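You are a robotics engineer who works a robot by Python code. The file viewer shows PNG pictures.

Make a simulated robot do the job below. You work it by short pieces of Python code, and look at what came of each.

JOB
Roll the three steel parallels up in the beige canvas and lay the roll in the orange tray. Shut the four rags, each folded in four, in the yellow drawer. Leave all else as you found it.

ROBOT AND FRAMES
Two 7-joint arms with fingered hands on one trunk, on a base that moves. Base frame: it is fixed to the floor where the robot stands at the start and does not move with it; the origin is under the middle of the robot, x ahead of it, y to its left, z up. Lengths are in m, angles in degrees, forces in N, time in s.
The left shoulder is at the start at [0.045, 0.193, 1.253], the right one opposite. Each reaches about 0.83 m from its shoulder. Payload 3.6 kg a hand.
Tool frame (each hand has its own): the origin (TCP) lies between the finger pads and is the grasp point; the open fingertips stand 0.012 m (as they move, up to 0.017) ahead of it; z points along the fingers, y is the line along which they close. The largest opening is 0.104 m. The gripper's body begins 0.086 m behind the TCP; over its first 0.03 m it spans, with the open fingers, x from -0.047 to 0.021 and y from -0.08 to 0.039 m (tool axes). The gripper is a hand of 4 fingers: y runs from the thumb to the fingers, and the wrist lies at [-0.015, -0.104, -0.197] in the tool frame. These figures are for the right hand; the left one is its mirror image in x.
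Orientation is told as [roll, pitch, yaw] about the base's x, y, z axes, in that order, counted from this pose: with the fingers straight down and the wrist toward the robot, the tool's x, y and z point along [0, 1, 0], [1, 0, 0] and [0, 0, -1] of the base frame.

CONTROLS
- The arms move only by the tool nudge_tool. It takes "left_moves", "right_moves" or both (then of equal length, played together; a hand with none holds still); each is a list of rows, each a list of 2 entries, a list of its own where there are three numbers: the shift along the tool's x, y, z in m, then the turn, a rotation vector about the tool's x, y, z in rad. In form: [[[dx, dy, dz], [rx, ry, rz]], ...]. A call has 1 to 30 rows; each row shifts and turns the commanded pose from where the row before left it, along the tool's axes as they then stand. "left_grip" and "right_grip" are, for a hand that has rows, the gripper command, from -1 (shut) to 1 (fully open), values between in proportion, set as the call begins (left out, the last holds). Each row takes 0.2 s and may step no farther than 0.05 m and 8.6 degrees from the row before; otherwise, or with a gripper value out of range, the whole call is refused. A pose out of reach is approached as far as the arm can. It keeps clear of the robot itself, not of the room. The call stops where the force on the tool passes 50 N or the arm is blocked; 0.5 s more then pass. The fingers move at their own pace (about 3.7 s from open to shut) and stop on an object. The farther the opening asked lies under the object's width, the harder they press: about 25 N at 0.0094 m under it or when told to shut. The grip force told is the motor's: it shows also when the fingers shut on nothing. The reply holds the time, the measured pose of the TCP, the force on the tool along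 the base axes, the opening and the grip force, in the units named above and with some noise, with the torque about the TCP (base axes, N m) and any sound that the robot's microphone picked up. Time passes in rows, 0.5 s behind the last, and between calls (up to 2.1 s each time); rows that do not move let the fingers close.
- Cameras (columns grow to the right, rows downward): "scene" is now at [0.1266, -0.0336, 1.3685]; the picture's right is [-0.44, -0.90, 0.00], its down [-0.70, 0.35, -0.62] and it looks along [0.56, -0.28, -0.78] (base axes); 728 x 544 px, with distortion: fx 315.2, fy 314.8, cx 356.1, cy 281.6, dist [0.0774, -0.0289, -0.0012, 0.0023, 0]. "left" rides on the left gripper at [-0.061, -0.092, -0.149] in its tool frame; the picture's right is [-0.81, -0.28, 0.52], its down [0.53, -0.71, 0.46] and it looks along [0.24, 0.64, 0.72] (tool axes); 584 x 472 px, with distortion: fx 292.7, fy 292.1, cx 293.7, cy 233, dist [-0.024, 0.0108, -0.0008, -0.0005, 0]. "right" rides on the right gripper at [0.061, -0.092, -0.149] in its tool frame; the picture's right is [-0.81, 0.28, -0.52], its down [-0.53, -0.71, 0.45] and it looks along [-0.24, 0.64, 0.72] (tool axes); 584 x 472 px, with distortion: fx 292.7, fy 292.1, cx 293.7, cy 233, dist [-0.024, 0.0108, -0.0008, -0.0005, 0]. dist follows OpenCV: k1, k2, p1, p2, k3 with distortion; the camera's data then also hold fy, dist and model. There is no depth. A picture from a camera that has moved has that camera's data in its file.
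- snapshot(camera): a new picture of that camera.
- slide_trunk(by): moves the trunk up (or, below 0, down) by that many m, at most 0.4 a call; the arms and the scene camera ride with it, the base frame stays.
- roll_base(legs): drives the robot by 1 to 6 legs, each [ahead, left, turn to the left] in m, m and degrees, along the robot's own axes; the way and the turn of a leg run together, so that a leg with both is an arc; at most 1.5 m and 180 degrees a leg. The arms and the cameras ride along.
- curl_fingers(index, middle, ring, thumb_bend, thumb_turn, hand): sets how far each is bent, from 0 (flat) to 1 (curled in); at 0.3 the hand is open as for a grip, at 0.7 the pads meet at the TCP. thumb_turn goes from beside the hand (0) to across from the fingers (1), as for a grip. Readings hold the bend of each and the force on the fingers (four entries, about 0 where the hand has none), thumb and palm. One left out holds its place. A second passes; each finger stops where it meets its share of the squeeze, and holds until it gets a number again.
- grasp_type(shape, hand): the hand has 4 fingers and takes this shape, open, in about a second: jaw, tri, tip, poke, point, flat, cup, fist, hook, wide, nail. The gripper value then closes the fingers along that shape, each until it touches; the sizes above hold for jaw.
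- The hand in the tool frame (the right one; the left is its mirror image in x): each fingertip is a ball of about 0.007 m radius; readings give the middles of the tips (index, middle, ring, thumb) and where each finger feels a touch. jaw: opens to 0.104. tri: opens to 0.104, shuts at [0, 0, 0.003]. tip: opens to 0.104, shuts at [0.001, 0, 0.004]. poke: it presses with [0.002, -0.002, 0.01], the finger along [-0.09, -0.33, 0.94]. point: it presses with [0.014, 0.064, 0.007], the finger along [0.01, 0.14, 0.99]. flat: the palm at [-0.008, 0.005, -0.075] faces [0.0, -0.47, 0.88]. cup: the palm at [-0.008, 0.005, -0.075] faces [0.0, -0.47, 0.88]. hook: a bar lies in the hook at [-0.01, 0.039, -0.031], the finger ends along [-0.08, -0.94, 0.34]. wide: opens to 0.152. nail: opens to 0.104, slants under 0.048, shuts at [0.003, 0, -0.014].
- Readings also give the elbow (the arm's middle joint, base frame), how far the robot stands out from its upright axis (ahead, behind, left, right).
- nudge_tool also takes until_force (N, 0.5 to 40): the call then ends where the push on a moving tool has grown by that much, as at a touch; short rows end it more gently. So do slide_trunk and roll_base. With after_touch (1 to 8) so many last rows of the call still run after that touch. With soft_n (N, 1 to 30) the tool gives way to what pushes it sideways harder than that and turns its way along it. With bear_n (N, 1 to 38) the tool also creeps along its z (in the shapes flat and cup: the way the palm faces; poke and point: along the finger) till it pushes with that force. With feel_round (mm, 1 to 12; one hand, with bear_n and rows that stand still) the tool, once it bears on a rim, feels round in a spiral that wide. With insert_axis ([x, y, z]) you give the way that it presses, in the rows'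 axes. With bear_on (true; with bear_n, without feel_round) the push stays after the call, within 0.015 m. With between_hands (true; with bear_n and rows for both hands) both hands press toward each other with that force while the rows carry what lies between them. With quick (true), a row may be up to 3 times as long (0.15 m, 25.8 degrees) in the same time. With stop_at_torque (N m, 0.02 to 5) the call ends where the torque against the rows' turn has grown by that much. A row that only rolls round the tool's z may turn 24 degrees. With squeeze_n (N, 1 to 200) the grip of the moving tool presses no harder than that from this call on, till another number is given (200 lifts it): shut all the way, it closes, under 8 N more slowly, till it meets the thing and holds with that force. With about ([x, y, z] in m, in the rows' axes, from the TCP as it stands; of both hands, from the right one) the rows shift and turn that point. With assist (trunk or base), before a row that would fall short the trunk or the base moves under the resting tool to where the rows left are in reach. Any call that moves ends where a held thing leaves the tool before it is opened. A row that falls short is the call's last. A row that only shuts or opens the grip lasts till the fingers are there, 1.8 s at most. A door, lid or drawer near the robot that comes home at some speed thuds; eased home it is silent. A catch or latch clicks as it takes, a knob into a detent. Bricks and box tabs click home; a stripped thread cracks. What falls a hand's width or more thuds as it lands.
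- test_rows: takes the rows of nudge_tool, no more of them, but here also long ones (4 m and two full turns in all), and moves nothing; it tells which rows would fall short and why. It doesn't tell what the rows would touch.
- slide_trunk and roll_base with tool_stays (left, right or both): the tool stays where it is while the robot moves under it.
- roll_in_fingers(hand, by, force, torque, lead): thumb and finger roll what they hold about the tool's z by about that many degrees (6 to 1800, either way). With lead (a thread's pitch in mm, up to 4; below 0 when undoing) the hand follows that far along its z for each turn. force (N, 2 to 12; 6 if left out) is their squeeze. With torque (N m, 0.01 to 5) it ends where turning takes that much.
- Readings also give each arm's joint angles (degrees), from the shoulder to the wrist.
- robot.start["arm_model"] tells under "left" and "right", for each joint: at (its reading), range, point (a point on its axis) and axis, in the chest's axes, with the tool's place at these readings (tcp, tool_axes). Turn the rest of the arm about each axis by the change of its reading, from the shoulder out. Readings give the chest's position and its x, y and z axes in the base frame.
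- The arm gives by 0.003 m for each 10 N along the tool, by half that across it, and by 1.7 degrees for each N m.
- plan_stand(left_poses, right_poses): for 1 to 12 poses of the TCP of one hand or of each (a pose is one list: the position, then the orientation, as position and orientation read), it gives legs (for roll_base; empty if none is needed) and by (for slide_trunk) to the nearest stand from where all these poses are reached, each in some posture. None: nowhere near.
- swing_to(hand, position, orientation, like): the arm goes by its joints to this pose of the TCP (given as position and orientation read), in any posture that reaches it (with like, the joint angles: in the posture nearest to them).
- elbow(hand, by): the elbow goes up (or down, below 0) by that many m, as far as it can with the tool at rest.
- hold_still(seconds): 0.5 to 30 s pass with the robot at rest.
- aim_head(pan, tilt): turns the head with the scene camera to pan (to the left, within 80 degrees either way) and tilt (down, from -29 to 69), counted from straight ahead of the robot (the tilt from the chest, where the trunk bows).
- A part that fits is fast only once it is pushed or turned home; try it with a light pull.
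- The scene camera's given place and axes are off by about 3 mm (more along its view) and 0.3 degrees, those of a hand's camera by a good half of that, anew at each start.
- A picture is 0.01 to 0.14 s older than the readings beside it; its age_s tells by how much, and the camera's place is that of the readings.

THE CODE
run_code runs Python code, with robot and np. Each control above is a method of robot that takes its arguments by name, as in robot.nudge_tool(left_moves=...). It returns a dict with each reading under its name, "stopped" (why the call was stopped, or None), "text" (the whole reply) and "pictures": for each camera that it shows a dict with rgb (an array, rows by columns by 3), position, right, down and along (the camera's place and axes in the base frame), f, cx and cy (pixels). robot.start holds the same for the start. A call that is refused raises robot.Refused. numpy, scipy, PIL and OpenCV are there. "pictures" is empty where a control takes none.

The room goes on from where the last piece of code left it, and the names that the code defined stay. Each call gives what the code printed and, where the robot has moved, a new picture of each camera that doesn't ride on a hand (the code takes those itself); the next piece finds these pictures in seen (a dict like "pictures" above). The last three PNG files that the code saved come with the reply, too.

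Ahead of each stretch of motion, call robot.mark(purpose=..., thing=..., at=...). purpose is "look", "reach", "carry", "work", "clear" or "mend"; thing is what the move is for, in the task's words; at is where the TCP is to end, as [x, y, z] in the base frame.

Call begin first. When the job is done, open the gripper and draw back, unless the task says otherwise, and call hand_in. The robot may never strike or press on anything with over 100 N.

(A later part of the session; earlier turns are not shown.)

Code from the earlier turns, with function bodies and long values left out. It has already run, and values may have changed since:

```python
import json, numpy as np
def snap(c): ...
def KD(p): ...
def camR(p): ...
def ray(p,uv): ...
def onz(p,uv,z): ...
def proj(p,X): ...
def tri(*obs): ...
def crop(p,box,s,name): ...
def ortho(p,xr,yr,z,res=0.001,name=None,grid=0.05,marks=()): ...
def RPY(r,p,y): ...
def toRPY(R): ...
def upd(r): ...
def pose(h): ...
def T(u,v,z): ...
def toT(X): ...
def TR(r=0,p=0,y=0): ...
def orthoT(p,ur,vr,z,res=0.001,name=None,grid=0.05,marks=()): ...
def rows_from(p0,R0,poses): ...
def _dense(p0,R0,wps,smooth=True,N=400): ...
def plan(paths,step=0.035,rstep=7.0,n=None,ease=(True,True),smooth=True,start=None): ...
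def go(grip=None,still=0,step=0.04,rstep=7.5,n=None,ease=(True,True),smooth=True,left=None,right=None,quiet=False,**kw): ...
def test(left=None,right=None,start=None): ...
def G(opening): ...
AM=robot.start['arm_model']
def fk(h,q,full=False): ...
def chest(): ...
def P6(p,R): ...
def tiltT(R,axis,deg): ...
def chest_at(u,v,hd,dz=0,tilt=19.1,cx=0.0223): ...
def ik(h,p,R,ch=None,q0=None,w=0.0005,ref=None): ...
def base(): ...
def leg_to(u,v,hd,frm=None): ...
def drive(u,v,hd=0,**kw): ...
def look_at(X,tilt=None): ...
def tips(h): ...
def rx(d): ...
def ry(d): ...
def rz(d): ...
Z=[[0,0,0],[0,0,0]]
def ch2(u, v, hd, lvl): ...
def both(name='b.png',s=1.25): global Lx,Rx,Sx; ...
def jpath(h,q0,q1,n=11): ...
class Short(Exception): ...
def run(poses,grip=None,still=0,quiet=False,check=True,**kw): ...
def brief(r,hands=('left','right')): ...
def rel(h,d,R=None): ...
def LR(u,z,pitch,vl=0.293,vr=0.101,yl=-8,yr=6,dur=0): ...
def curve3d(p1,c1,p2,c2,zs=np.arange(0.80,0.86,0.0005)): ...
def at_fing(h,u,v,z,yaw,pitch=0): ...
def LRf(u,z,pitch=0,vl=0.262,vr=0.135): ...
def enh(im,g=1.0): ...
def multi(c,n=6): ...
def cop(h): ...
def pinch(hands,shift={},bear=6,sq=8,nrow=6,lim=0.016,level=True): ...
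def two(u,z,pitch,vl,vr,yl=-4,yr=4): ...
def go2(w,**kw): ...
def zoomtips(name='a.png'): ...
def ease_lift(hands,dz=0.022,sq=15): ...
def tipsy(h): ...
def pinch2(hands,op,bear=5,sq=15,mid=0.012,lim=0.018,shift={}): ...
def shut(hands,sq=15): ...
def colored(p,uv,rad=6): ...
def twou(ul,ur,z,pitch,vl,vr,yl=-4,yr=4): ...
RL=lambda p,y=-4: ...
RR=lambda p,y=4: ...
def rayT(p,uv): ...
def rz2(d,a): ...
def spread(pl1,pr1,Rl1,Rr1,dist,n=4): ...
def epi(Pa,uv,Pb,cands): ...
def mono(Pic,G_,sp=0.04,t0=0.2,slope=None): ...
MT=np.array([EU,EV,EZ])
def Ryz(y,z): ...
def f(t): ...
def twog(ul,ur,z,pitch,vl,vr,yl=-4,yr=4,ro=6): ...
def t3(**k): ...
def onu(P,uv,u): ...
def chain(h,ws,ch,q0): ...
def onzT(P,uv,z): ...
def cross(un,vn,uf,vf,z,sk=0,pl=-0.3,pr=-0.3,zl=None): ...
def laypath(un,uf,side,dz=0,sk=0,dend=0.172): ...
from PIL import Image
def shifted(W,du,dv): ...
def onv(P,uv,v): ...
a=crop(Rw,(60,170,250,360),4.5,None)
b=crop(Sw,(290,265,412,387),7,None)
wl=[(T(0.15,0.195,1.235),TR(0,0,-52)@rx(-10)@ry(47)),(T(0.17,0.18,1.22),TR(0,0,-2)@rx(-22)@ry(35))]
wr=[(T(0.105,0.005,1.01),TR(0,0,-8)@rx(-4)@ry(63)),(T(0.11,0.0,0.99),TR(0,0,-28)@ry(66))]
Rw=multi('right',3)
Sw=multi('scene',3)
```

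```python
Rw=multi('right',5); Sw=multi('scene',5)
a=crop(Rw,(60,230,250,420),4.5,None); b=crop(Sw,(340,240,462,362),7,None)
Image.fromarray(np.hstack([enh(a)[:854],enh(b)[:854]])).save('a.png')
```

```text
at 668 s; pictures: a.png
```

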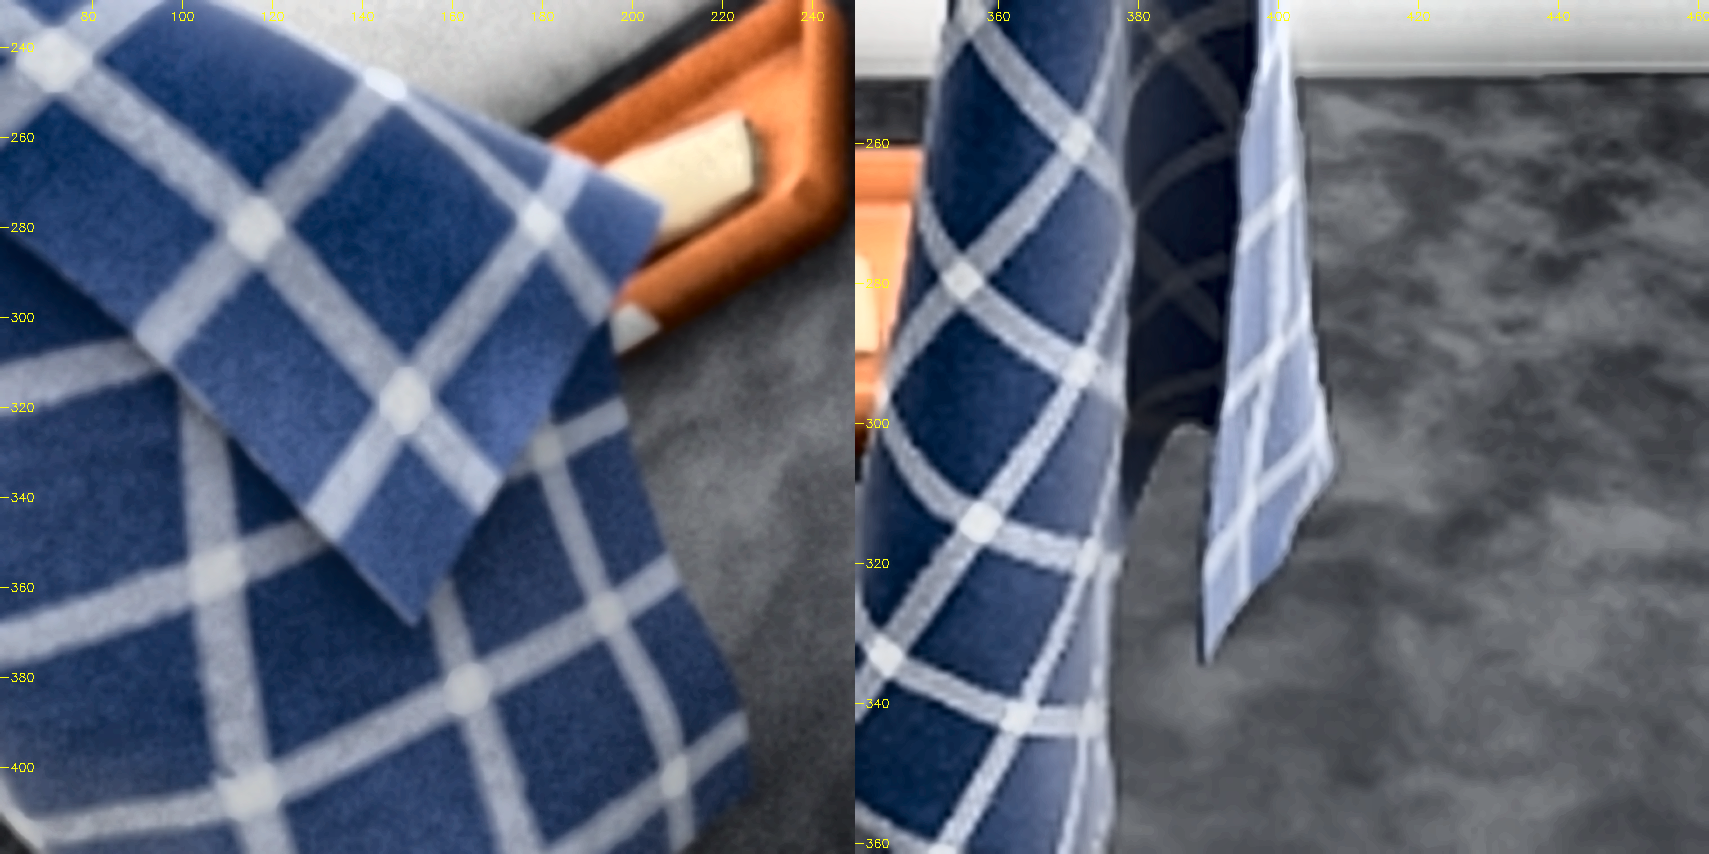

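```python
Q={}
for n,r_,s in[('C',(152,368.5),(389.5,334)),('X',(149.5,319),(395.5,312.5)),('X2',(179.5,278),(405.5,303)),('Y',(117,280),(398.5,292)),('Ex',(131,346),(390,320)),('b1',(163,383),(373,319)),('b2',(108,356),(376,292)),('b3',(195,365),(373,342)),('b4',(116,405),(372,292))]:
    Q[n]=t3(R=r_,S=s); print(n,Q[n])
n_=np.cross(Q['X2'][0]-Q['X'][0],Q['Y'][0]-Q['X'][0]); print(n_/np.linalg.norm(n_))
G_={(0,0):(163,383),(1,0):(108,356),(0,1):(195,365),(1,1):(181,329),(0,-1):(116,405)}
print([onv(Rw,q,0.17) for q in G_.values()])
```

```text
C (array([0.1223, 0.136 , 0.9759]), [0.0015, 0.0015])
X (array([0.1499, 0.1245, 0.9988]), [0.0019, 0.0019])
X2 (array([0.1824, 0.1023, 0.9959]), [0.0049, 0.0049])
Y (array([0.159 , 0.1208, 1.0369]), [0.0034, 0.0034])
Ex (array([0.1301, 0.1358, 0.9995]), [0.0013, 0.0013])
b1 (array([0.1467, 0.1604, 0.9598]), [0.0183, 0.0183])
b2 (array([0.1458, 0.1594, 1.0177]), [0.0202, 0.0202])
b3 (array([0.1655, 0.159 , 0.9124]), [0.0023, 0.0023])
b4 (array([0.1251, 0.1619, 1.0118]), [0.0378, 0.0378])
[-0.56   -0.8268  0.0535]
[array([0.1419, 0.17  , 0.9387]), array([0.1402, 0.17  , 0.9973]), array([0.177 , 0.17  , 0.9041]), array([0.2079, 0.17  , 0.9328]), array([0.1086, 0.17  , 0.9755])]
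at 668 s; pictures: none, as the robot has not moved
```

```python
a=crop(Rw,(0,230,250,472),3.5,None); Image.fromarray(enh(a)).save('a.png')
Sc=[(371.5,259),(372,292),(373,319),(373,342),(355,279),(357.5,314),(363,342),(344,333),(372,221),(376.5,232)]
for q in[(108,356),(163,383),(195,365),(116,405),(181,329),(209,402),(56,364),(14,328),(60,312)]:
    print(q,epi(Rw,q,Sw,Sc))
for yaw in(-60,-70,-80):
    R_=TR(0,0,yaw)@ry(75); X=T(0.148,0.126,0.998)
    w=[(T(0.09,0.06,0.995),TR(0,0,(yaw-28)/2)@ry(70)),(X-0.05*R_[:,2],R_),(X,R_)]
    print(yaw,chain('right',w,None,None)); test(right=w)
```

```text
(108, 356) [(0.0012, (357.5, 314), [0.154, 0.188, 0.989]), (0.004, (373, 319), [0.134, 0.163, 0.999])]
(163, 383) [(0.0028, (373, 342), [0.135, 0.162, 0.944]), (0.0032, (363, 342), [0.147, 0.178, 0.931])]
(195, 365) [(0.0046, (373, 342), [0.166, 0.159, 0.912]), (0.0052, (363, 342), [0.181, 0.177, 0.896])]
(116, 405) [(0.004, (373, 342), [0.104, 0.164, 0.978]), (0.0044, (363, 342), [0.113, 0.18, 0.968])]
(181, 329) [(0.0018, (373, 319), [0.195, 0.158, 0.941]), (0.0044, (357.5, 314), [0.227, 0.188, 0.921])]
(209, 402) [(0.0336, (373, 342), [0.148, 0.157, 0.904]), (0.0362, (363, 342), [0.162, 0.175, 0.887])]
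(56, 364) [(0.008, (357.5, 314), [0.126, 0.188, 1.02]), (0.012, (373, 319), [0.11, 0.165, 1.027])]
(14, 328) [(0.004, (372, 292), [0.123, 0.167, 1.063]), (0.0092, (355, 279), [0.146, 0.194, 1.063])]
(60, 312) [(0.0058, (372, 292), [0.147, 0.165, 1.046]), (0.0082, (355, 279), [0.175, 0.193, 1.043])]
-60 [([17, -4, 4, 134, 12, -54, 64], 0.0, 0.0), ([14, -22, -8, 130, -25, -42, 80], 0.0, 0.0), ([21, -22, -9, 119, -32, -40, 87], 0.0, 0.0)]
every row is in reach
-70 [([16, -11, 3, 135, 4, -53, 64], 0.0, 0.0), ([14, -22, -17, 127, -53, -45, 103], 0.0, 0.0), ([22, -22, -15, 115, -56, -45, 109], 0.0, 0.0)]
every row is in reach
-80 [([15, -17, 2, 135, -3, -50, 63], 0.0, 0.0), ([16, -22, -24, 120, -73, -55, 121], 0.0, 0.0), ([25, -22, -21, 110, -73, -55, 125], 0.0, 0.0)]
every row is in reach
at 668 s; pictures: scene, a.png
```

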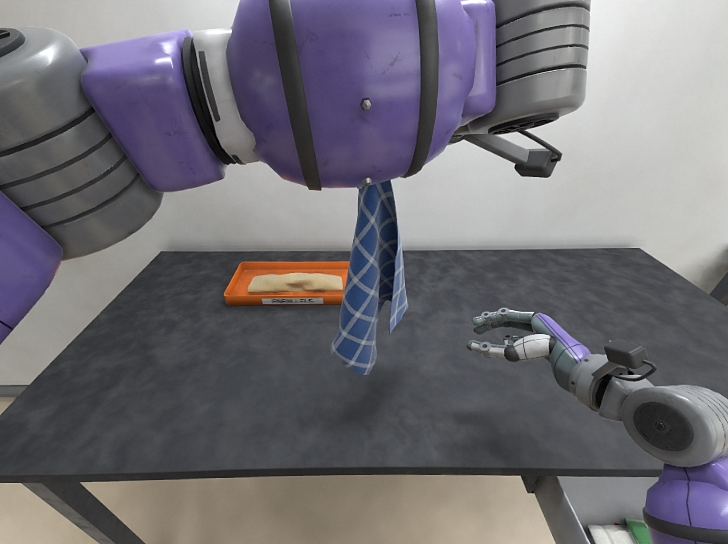

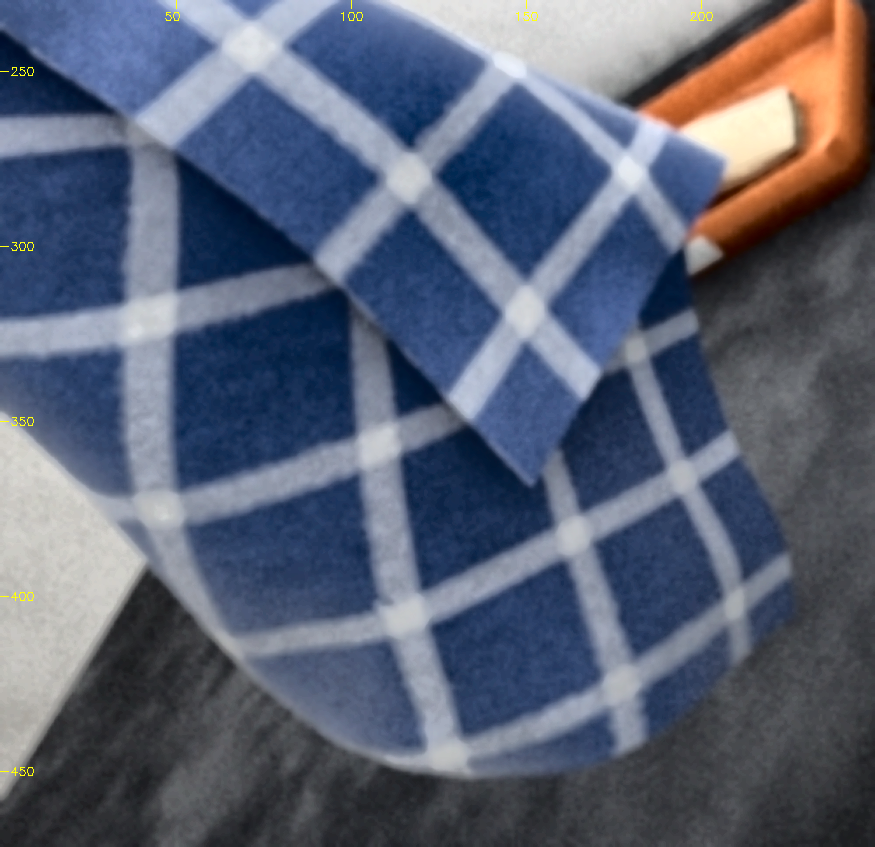

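```python
RRn=TR(0,0,-60)@ry(75)
w=[(T(0.095,0.065,0.995),TR(0,0,-45)@ry(70)),(T(0.098,0.118,0.998),RRn)]
robot.mark(purpose='mend',thing='blue rag',at=[float(x) for x in T(0.149,0.125,0.997)])
r=go(right=w,step=0.02,rstep=5,grip={'right':G(0.036)},still=1)
Rw=multi('right',4); Sw=multi('scene',4)
a=crop(Rw,(130,180,370,420),3.5,None); b=crop(Sw,(335,265,455,385),7,None)
Image.fromarray(np.hstack([enh(a),enh(b)])).save('a.png'); print([toT(t).round(3) for t in tips('right')])
print([np.round(proj(Rw,T(*Q[k][0])),0) for k in('C','X','X2','Y')])
```

```text
t=671.0 stopped=None
 right: T[0.0983 0.1188 0.9975] rpyT[ 74.9  -0.1 -60.3] F[0.3, 0.1, 0.0] open 0.037 gf 0.0 ff [0.0, 0.1, 0.1, 0.0, 0.1, 0.0] q[24, 11, -32, 129, -42, -63, 125]
[array([0.116, 0.1  , 1.006]), array([0.112, 0.098, 0.988]), array([0.043, 0.095, 0.988]), array([0.088, 0.143, 0.996])]
[array([279., 318.]), array([253., 278.]), array([258., 252.]), array([215., 242.])]
at 671 s; pictures: scene, a.png
```

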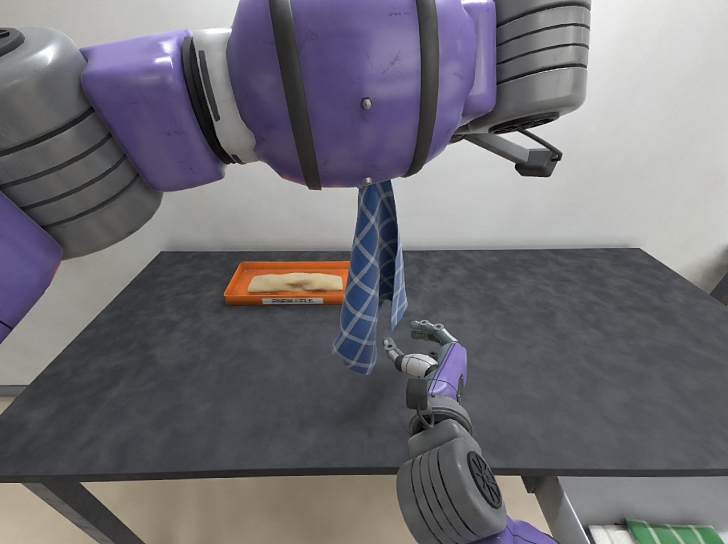

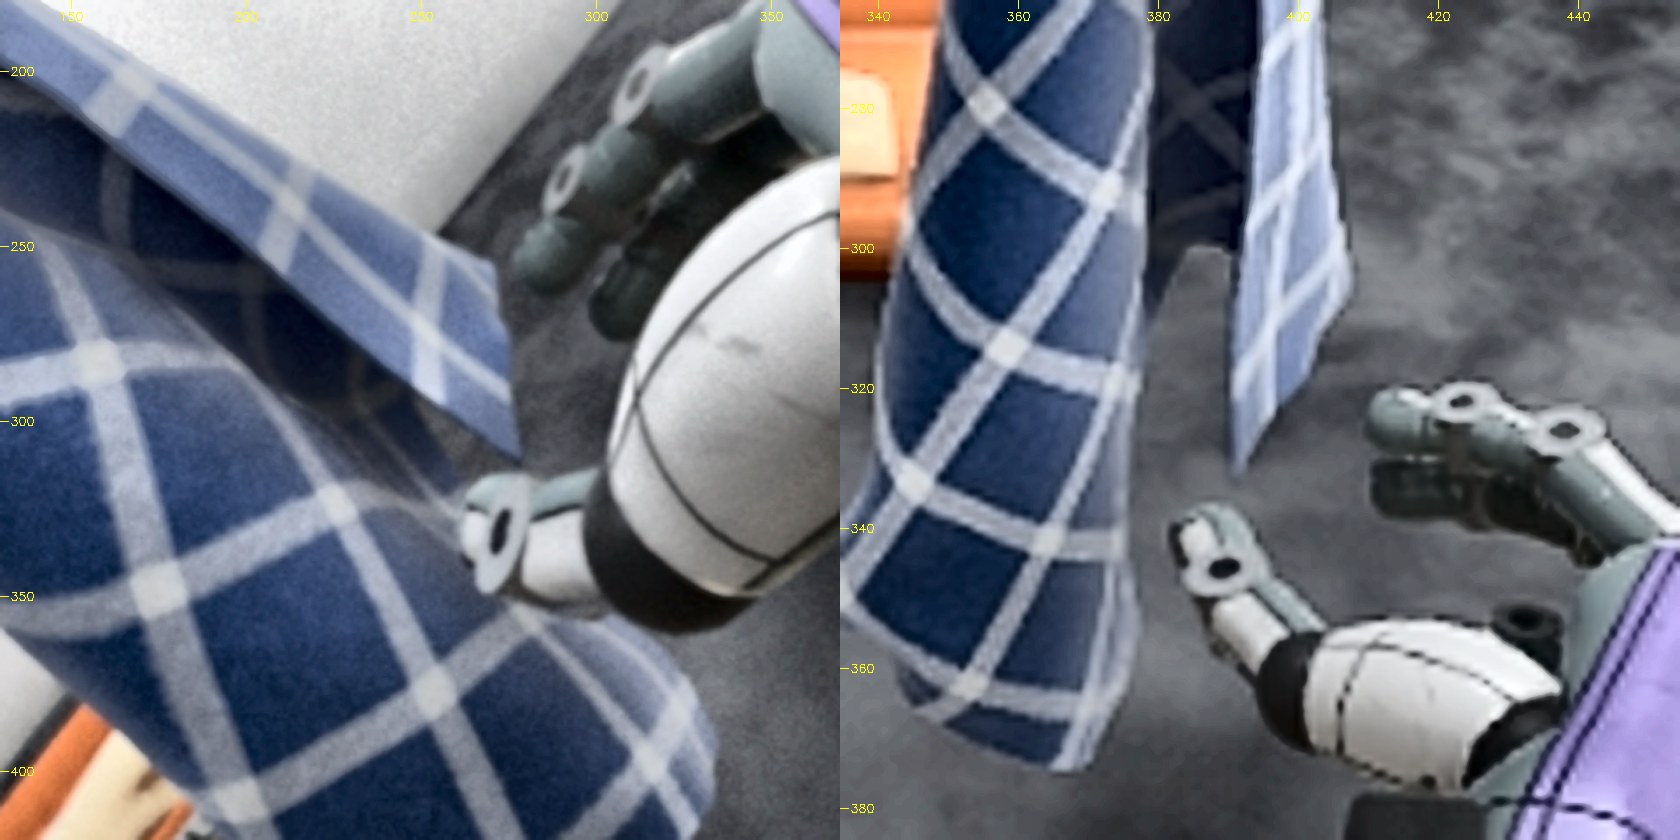

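```python
for n,r_,s in[('C',(278,310),(391,332)),('X',(251,273),(396,311)),('Ex',(252,292),(391,320)),('Y',(212,237),(399,290.5)),('w',(226,323),(374,319))]:
    Q[n]=t3(R=r_,S=s); print(n,Q[n])
X=Q['X'][0]; print(X)
```

```text
C (array([0.119 , 0.1333, 0.9822]), [0.0013, 0.0013])
X (array([0.1442, 0.1239, 1.0048]), [0.0013, 0.0013])
Ex (array([0.1224, 0.1344, 1.0052]), [0.0013, 0.0013])
Y (array([0.1486, 0.1214, 1.0438]), [0.0014, 0.0014])
w (array([0.127 , 0.1609, 1.0037]), [0.0016, 0.0016])
[0.1442 0.1239 1.0048]
at 671 s; pictures: none, as the robot has not moved
```

```python
r=go(right=[(T(0.125,0.124,1.002),RRn),(T(0.146,0.1235,1.003),RRn)],step=0.012)
Rw=multi('right',3); Sw=multi('scene',3)
a=crop(Rw,(130,180,370,420),3.5,None); b=crop(Sw,(335,265,455,385),7,None)
Image.fromarray(np.hstack([enh(a),enh(b)])).save('a.png'); print([toT(t).round(3) for t in tips('right')])
```

```text
t=672.7 stopped=None
 right: T[0.1457 0.123  1.0033] rpyT[ 75.    0.  -59.7] F[0.1, 0.0, 0.2] open 0.037 gf 0.1 ff [0.0, 0.0, 0.1, 0.1, 0.1, 0.0] q[34, 12, -32, 121, -37, -63, 126]
[array([0.164, 0.105, 1.012]), array([0.159, 0.102, 0.994]), array([0.091, 0.098, 0.994]), array([0.135, 0.148, 1.002])]
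at 673 s; pictures: scene, a.png
```

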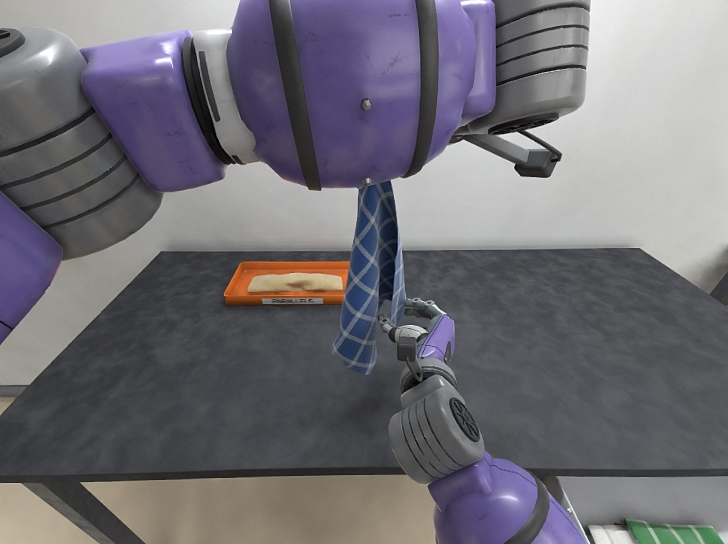

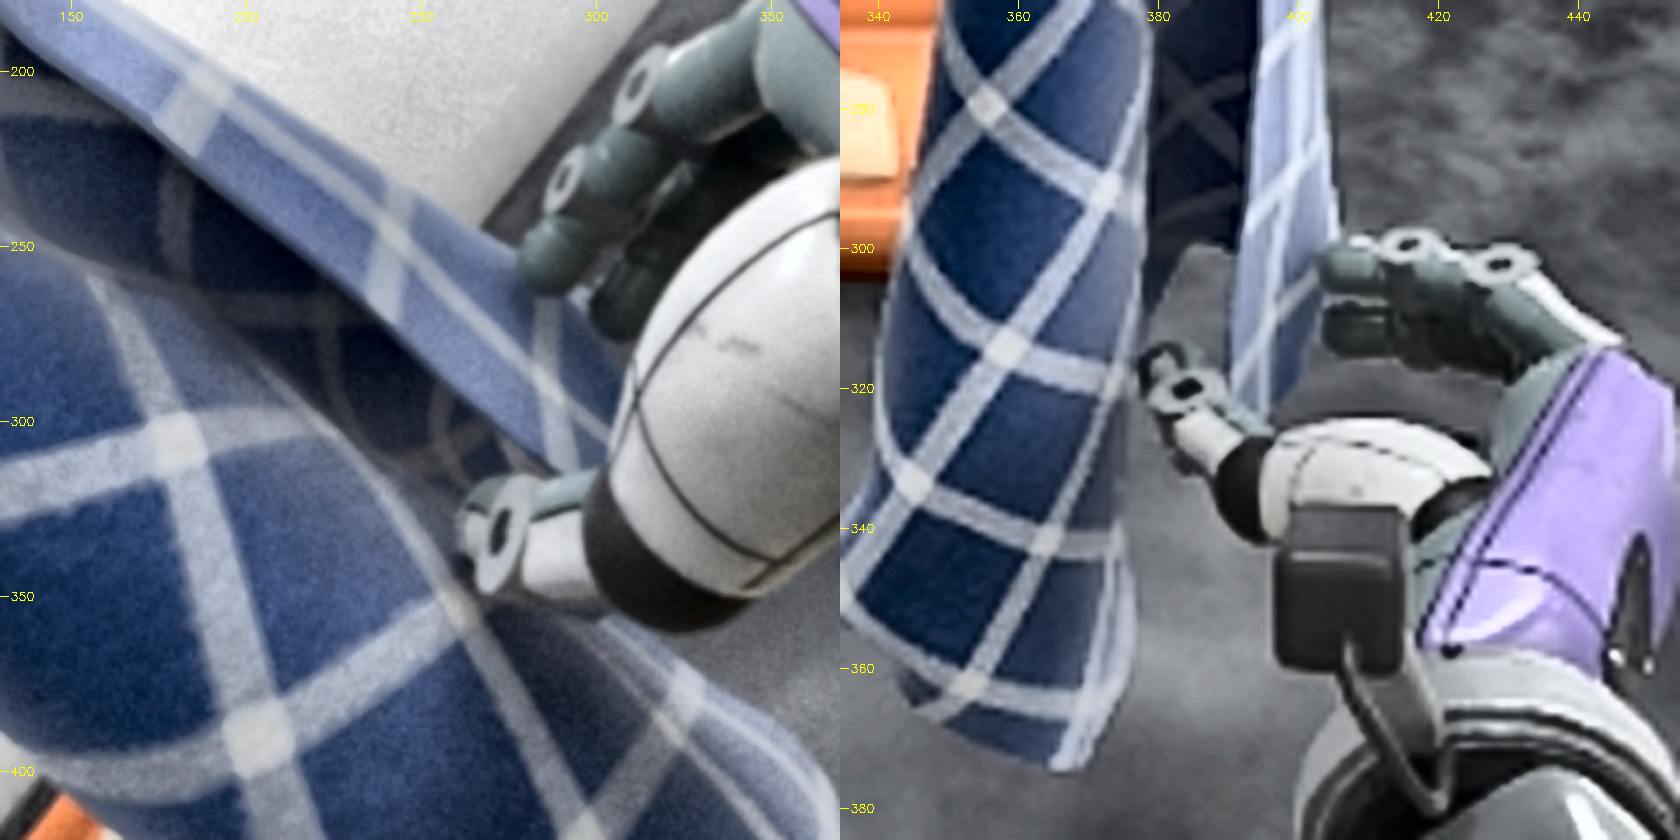

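```python
r=upd(robot.nudge_tool(right_moves=[Z],right_grip=-1,squeeze_n=15)); brief(r,('right',)); print(tipsy('right'))
Rw=multi('right',3); Sw=multi('scene',3)
a=crop(Rw,(130,180,370,420),3.5,None); b=crop(Sw,(335,265,455,385),7,None)
Image.fromarray(np.hstack([enh(a),enh(b)])).save('a.png')
```

```text
t=675.6 stopped=None
 right: T[0.1459 0.123  1.0032] rpyT[ 75.    0.  -59.7] F[0.1, 0.2, 0.4] open 0.0 gf 15.6 ff [0.0, 0.1, 0.1, 0.1, 0.0, 0.0] q[34, 12, -32, 121, -37, -63, 126]
[[-0.0004, 0.0035], [0.0025, 0.0055], [-0.0087, 0.0041]]
at 676 s; pictures: scene, a.png
```

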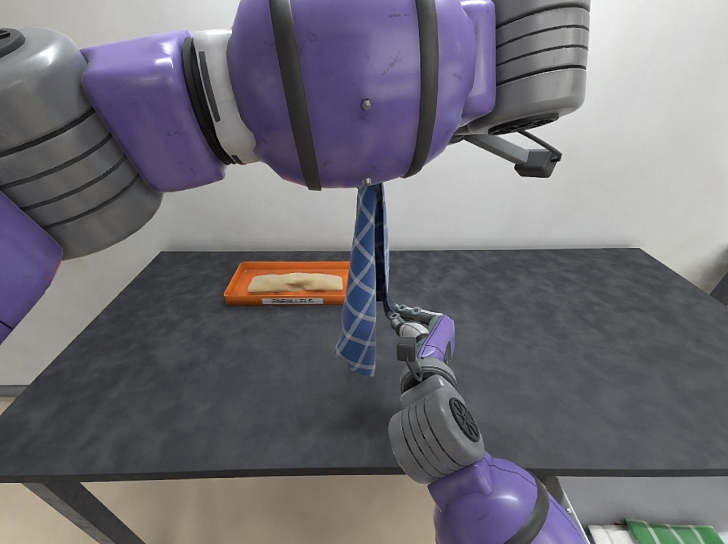

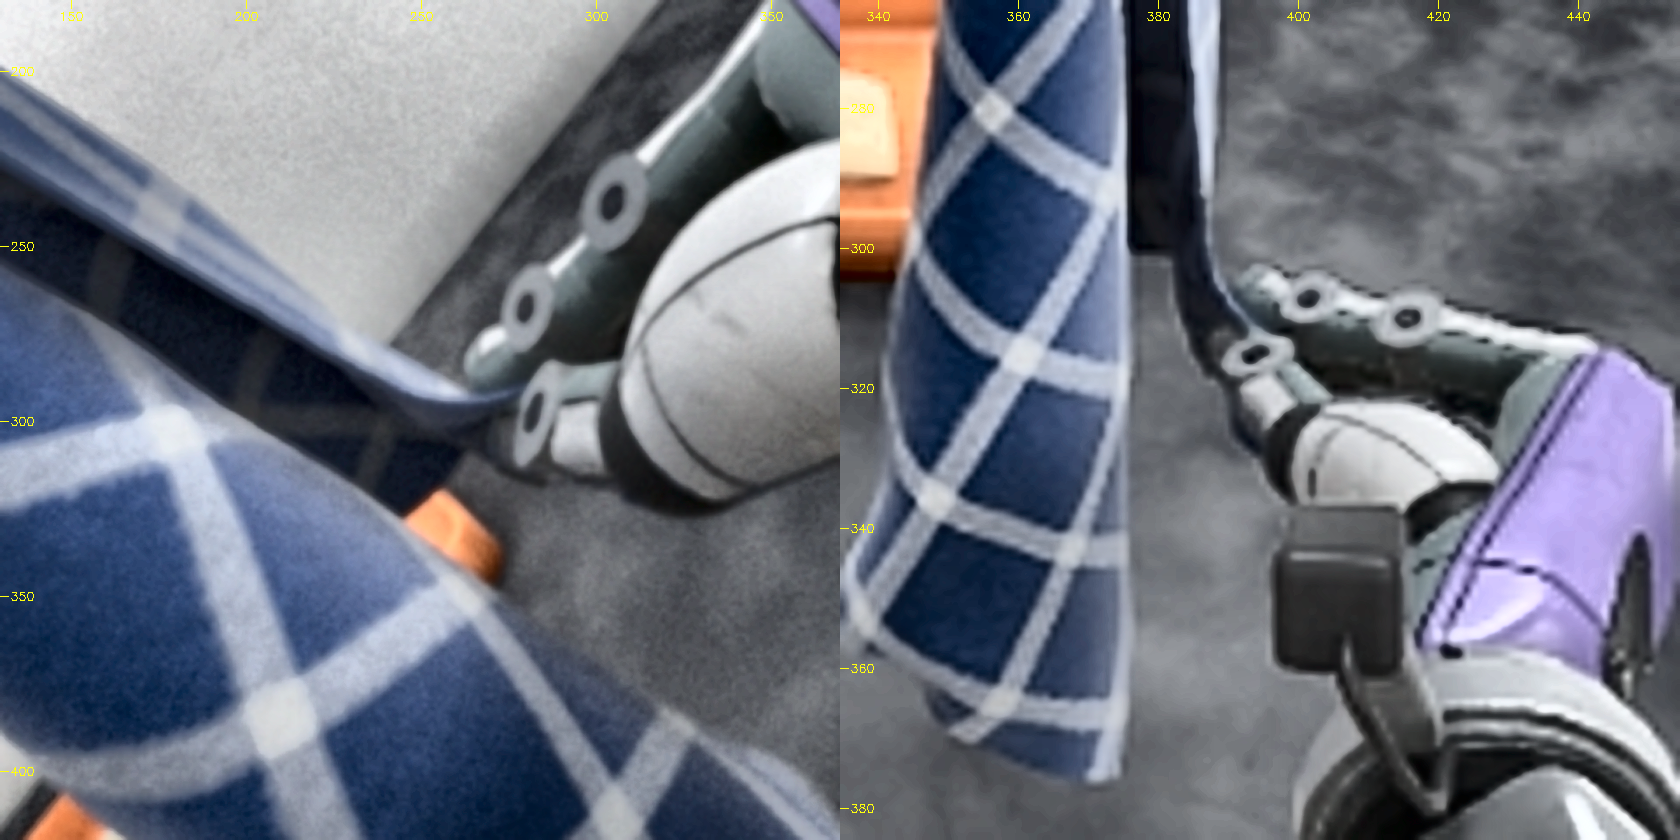

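```python
kb=dict(vl=0.309,vr=0.079,yl=-4,yr=4,ro=12)
a,b=twog(0.02,0.02,1.09,-25,**kb)
wl,wr=spread(a[0],b[0],a[1],b[1],0.215)
for x,y in zip(wl,wr): print(toT(x[0]).round(3),toT(y[0]).round(3))
D=[twog(-0.025,-0.025,1.04,-22,**kb),twog(-0.005,-0.005,1.005,-18,**kb),twog(0.10,0.10,0.95,-12,**kb),twog(0.235,0.235,0.90,-10,**kb),twog(0.13,0.13,0.90,-25,**kb),twog(0.047,0.047,0.828,-44,**kb)]
test(left=wl+[x for x,y in D],right=wr+[y for x,y in D])
for c in chain('left',wl+[x for x,y in D],None,None): print(c)
for c in chain('right',wr+[y for x,y in D],None,None): print(c)
```

```text
[0.133 0.222 1.195] [0.114 0.103 1.017]
[0.096 0.258 1.166] [0.082 0.088 1.036]
[0.058 0.285 1.13 ] [0.051 0.082 1.061]
[0.02  0.309 1.09 ] [0.02  0.079 1.09 ]
left hand would fall short: row 4, 5, 6 (row 4: joint 4 at its end (1 is at the shoulder); short by 0.025 m and 2.0 degrees; another posture of the arm reaches the last pose; with assist the robot looks for a place from which the rows are in reach)
right hand would fall short: row 3, 4, 5, 6 (row 3: joint 4 at its end (1 is at the shoulder); short by 0.027 m and 13.0 degrees; another posture of the arm reaches the last pose; with assist the robot looks for a place from which the rows are in reach)
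([128, 14, -85, 104, 39, -114, 66], 0.0, 0.0)
([125, 24, -85, 122, 40, -114, 74], 0.0, 0.0)
([120, 34, -85, 136, 38, -113, 81], 0.0, 0.0)
([109, 39, -80, 143, 33, -114, 81], 0.0159, 4.2)
([120, 31, -101, 143, 41, -114, 102], 0.0326, 8.9)
([95, 39, -84, 143, 22, -114, 81], 0.0173, 4.0)
([93, 41, -85, 123, 22, -90, 73], 0.0, 0.0)
([94, 29, -85, 85, 25, -67, 62], 0.0, 0.0)
([83, 40, -89, 116, -4, -82, 81], 0.0, 0.0)
([67, 39, -104, 113, -45, -92, 102], 0.0, 0.0)
([37, 25, -34, 132, -23, -71, 108], 0.0, 0.0)
([43, 37, -36, 141, -10, -80, 91], 0.0, 0.0)
([105, 56, -90, 143, 17, -84, 108], 0.0203, 2.6)
([141, 50, -111, 143, 44, -80, 98], 0.0248, 6.2)
([139, 43, -116, 143, 46, -82, 104], 0.0456, 11.6)
([128, 47, -115, 143, 33, -81, 102], 0.0288, 6.0)
([121, 46, -118, 125, 28, -66, 98], 0.0, 0.0)
([115, 32, -117, 87, 38, -44, 85], 0.0, 0.0)
([105, 45, -115, 118, -1, -67, 106], 0.0, 0.0)
([84, 40, -126, 115, -42, -90, 123], 0.0, 0.0)
at 677 s; pictures: scene
```

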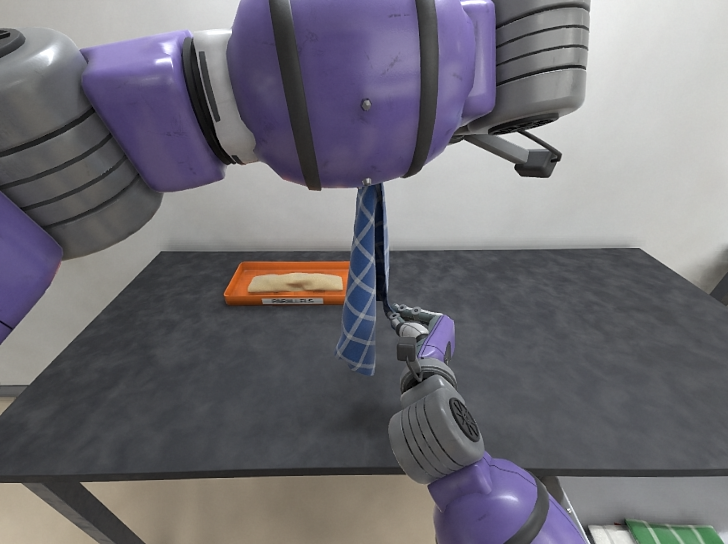

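```python
a,b=twog(0.105,0.105,1.09,-24,**kb)
wl,wr=spread(a[0],b[0],a[1],b[1],0.215)
test(left=wl,right=wr)
robot.mark(purpose='mend',thing='blue rag',at=[float(x) for x in T(0.105,0.194,1.09)])
r=go(left=wl,right=wr,rstep=6.5)
both('b.png')
```

```text
every row is in reach
t=680.4 stopped=None
 left: T[0.1043 0.3097 1.0897] rpyT[ 11.9 -23.9  -4. ] F[0.0, 0.2, -0.9] open 0.0 gf 14.9 ff [0.0, 0.0, 0.1, 0.1, 0.0, 0.0] q[123, 43, -96, 132, 33, -92, 84]
 right: T[0.1048 0.0788 1.09  ] rpyT[  0.1 -23.8   3.7] F[0.2, 0.2, -0.3] open 0.0 gf 14.6 ff [0.1, 0.1, 0.0, 0.0, 0.1, 0.0] q[76, 39, -42, 134, 23, -95, 54]
at 681 s; pictures: scene, b.png
```

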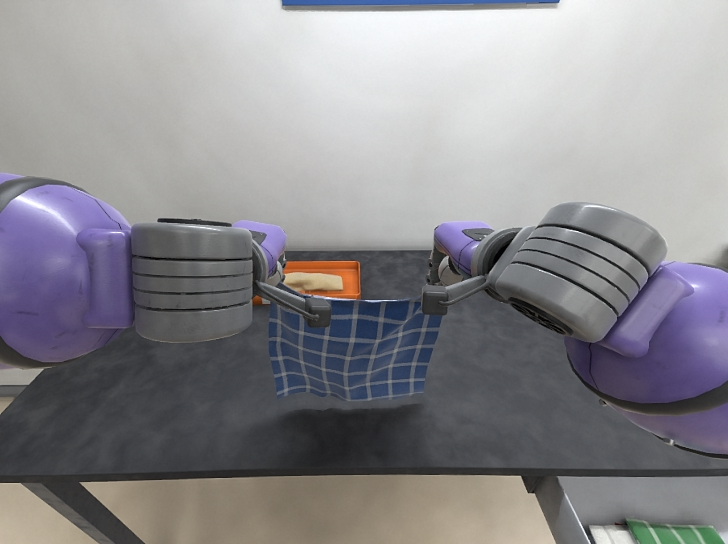

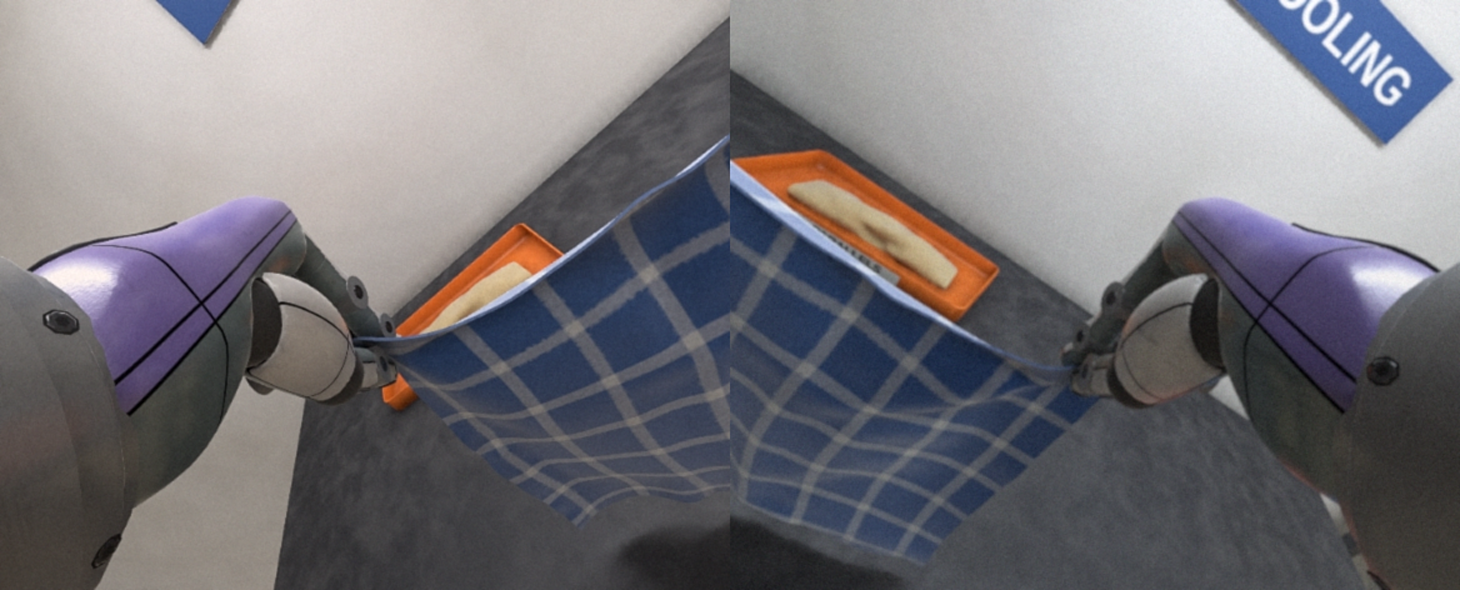

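```python
robot.mark(purpose='mend',thing='blue rag',at=[float(x) for x in T(0.235,0.194,0.90)])
r=drive(-0.535,0.194,0)
look_at(T(0.08,0.194,0.86))
bu,bv,bh=base()
kb=dict(vl=bv+0.117,vr=bv-0.117,yl=-4,yr=4,ro=10)
r=go2([twog(-0.022,-0.022,1.035,-21,**kb),twog(-0.003,-0.003,1.0,-18,**kb),twog(0.08,0.08,0.945,-12,**kb),twog(0.135,0.135,0.90,-10,**kb)],step=0.022,rstep=5)
both('b.png')
S=multi('scene',4)
orthoT(S,(-0.05,0.32),(-0.02,0.42),0.803,0.0005,'a.png')
```

```text
t=682.5 stopped=None
 left: T[-0.012   0.3074  1.0897] rpyT[ 12.  -23.9  -4.3] F[0.0, 0.2, -1.2] open 0.0 gf 15.1 ff [0.0, 0.0, 0.1, 0.0, 0.0, 0.1] q[123, 43, -96, 132, 33, -92, 84]
 right: T[-0.0132  0.0769  1.0898] rpyT[  0.2 -23.8   3.3] F[0.3, 0.2, -0.1] open 0.0 gf 14.8 ff [0.1, 0.1, 0.1, 0.1, 0.0, 0.0] q[76, 39, -42, 134, 23, -95, 54]
base [-0.531  0.196 -0.06 ] out [0.55, 0.26, 0.45, 0.45]
head [0.1, 44.4]
t=687.0 stopped=None
 left: T[0.1347 0.3123 0.8998] rpyT[  9.8 -10.1  -4.1] F[-0.1, 0.0, -0.8] open 0.0 gf 14.6 ff [0.1, 0.1, 0.0, 0.1, 0.1, 0.1] q[106, 28, -103, 80, 35, -57, 71]
 right: T[0.135  0.0783 0.8997] rpyT[ -0.1 -10.    3.8] F[0.0, 0.3, 0.1] open 0.0 gf 15.5 ff [0.0, 0.0, 0.0, 0.0, 0.0, 0.1] q[74, 25, -50, 81, 23, -63, 40]
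at 687 s; pictures: scene, b.png, a.png
```

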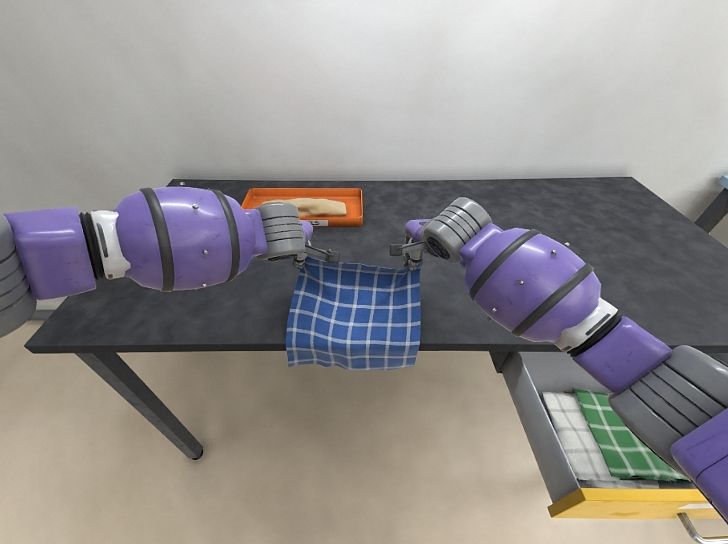

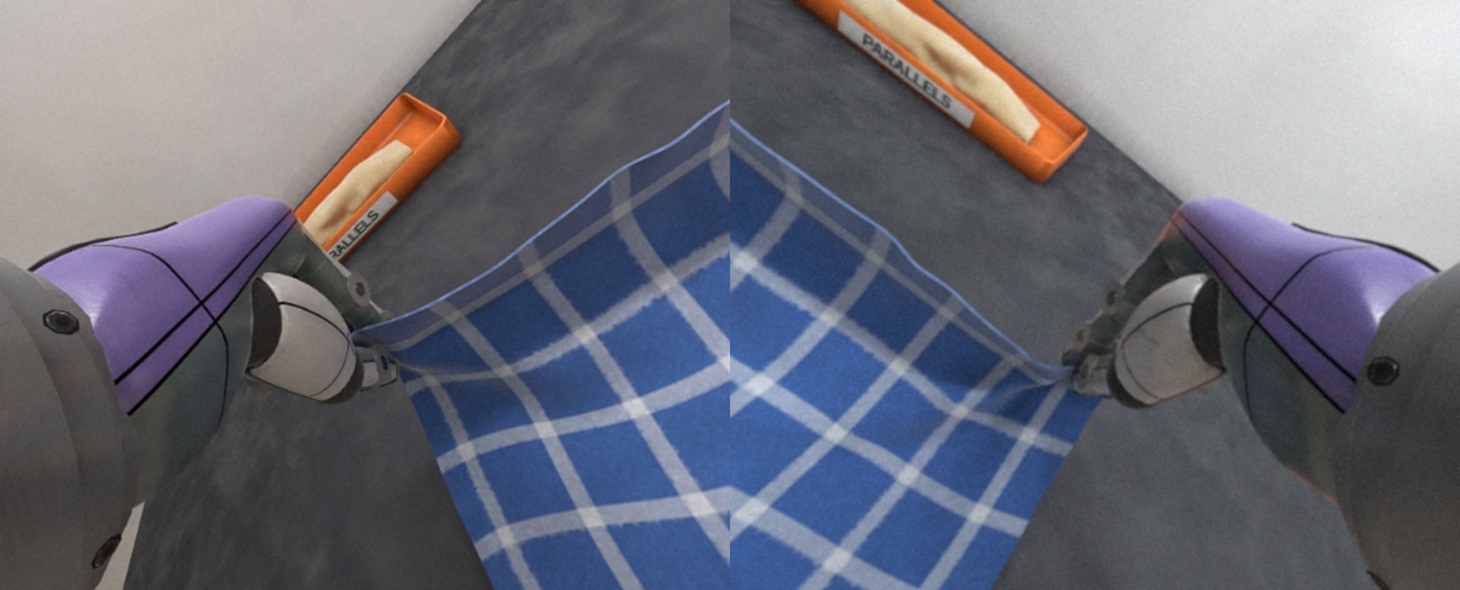

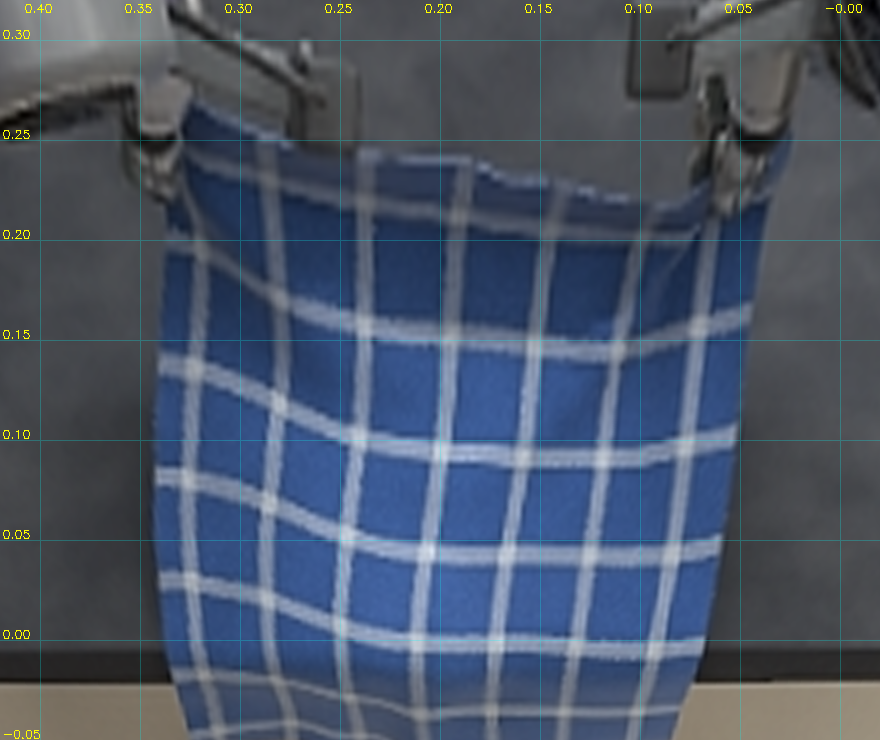

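```python
r=drive(bu+0.10,bv,0)
both('b.png')
S=multi('scene',4)
orthoT(S,(-0.05,0.32),(-0.02,0.42),0.803,0.0005,'a.png')
```

```text
t=688.9 stopped=None
 left: T[0.2368 0.3113 0.8998] rpyT[  9.9 -10.1  -4.2] F[0.2, 0.1, -0.9] open 0.0 gf 15.3 ff [0.0, 0.0, 0.0, 0.0, 0.1, 0.0] q[106, 28, -103, 80, 34, -57, 71]
 right: T[0.236  0.0772 0.8993] rpyT[ -0.1 -10.    3.7] F[0.2, 0.4, -0.1] open 0.0 gf 15.0 ff [0.0, 0.1, 0.0, 0.0, 0.1, 0.1] q[74, 25, -50, 81, 22, -63, 40]
base [-0.43   0.195 -0.26 ] out [0.71, 0.26, 0.39, 0.38]
at 689 s; pictures: scene, b.png, a.png
```

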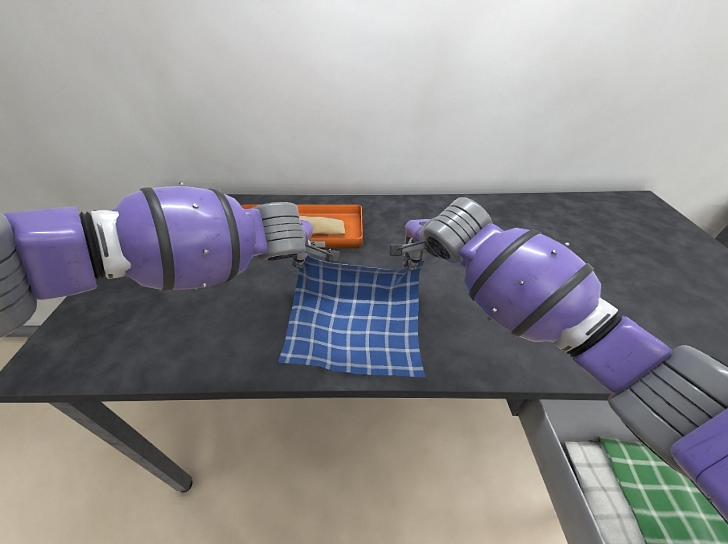

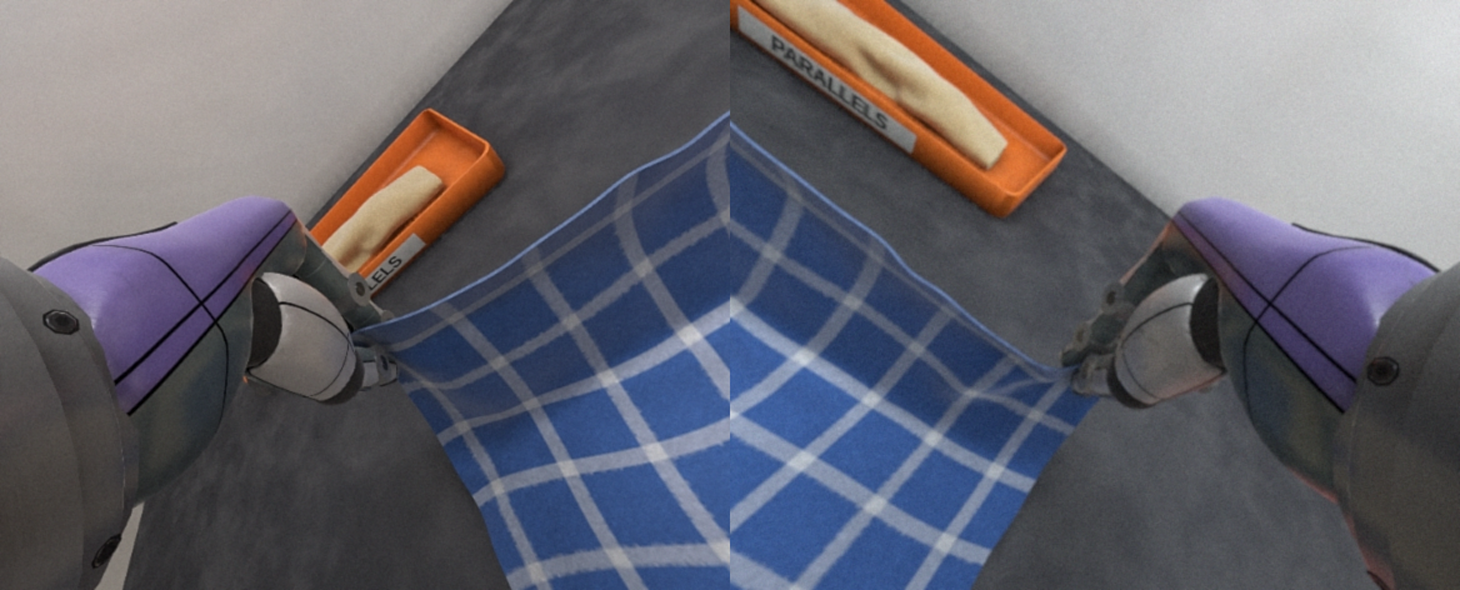

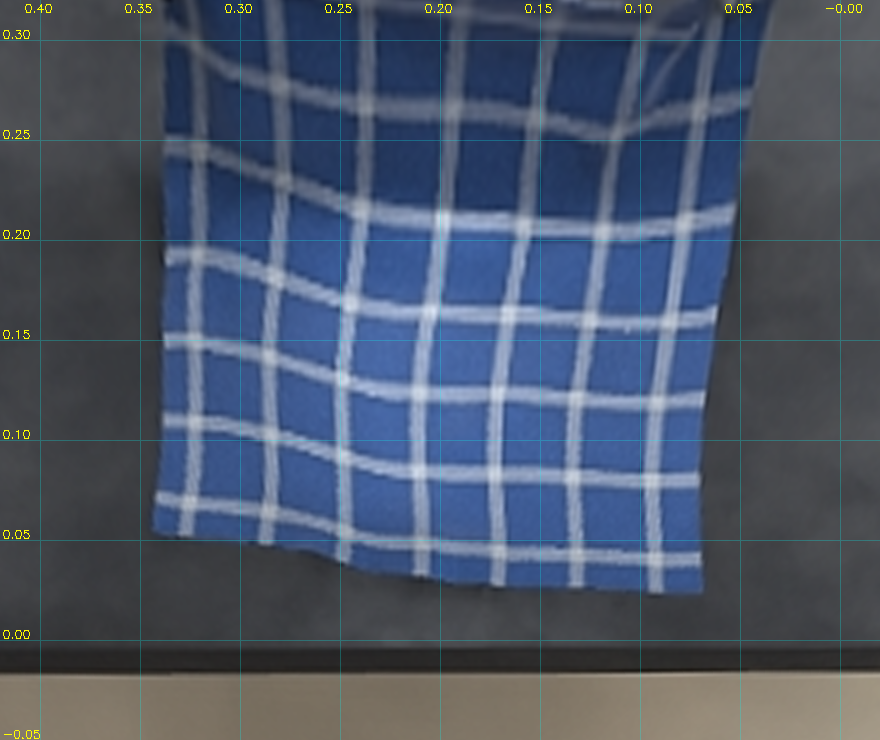

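```python
kb=dict(vl=0.3215,vr=0.088,yl=-9,yr=-1,ro=6)
robot.mark(purpose='mend',thing='blue rag',at=[float(x) for x in T(0.072,0.205,0.828)])
r=go2([twog(0.218,0.20,0.903,-16,vl=0.316,vr=0.083,yl=-6,yr=2,ro=9),twog(0.166,0.139,0.899,-25,**kb),twog(0.114,0.086,0.861,-36,**kb),twog(0.086,0.057,0.828,-44,**kb)],step=0.02,rstep=5)
both('b.png')
S=multi('scene',4)
orthoT(S,(-0.05,0.25),(-0.02,0.42),0.803,0.0005,'a.png')
```

```text
t=692.5 stopped=None
 left: T[0.0852 0.3212 0.8288] rpyT[  6.  -44.1  -9. ] F[0.0, -0.2, -0.8] open 0.0 gf 15.2 ff [0.0, 0.0, 0.0, 0.1, 0.0, 0.0] q[76, 44, -108, 108, -44, -74, 113]
 right: T[0.0564 0.0873 0.8293] rpyT[ -0.  -43.8  -1. ] F[0.5, 0.5, 0.1] open 0.0 gf 15.5 ff [0.0, 0.1, 0.0, 0.0, 0.1, 0.0] q[32, 35, -56, 111, -56, -58, 90]
at 693 s; pictures: scene, b.png, a.png
```

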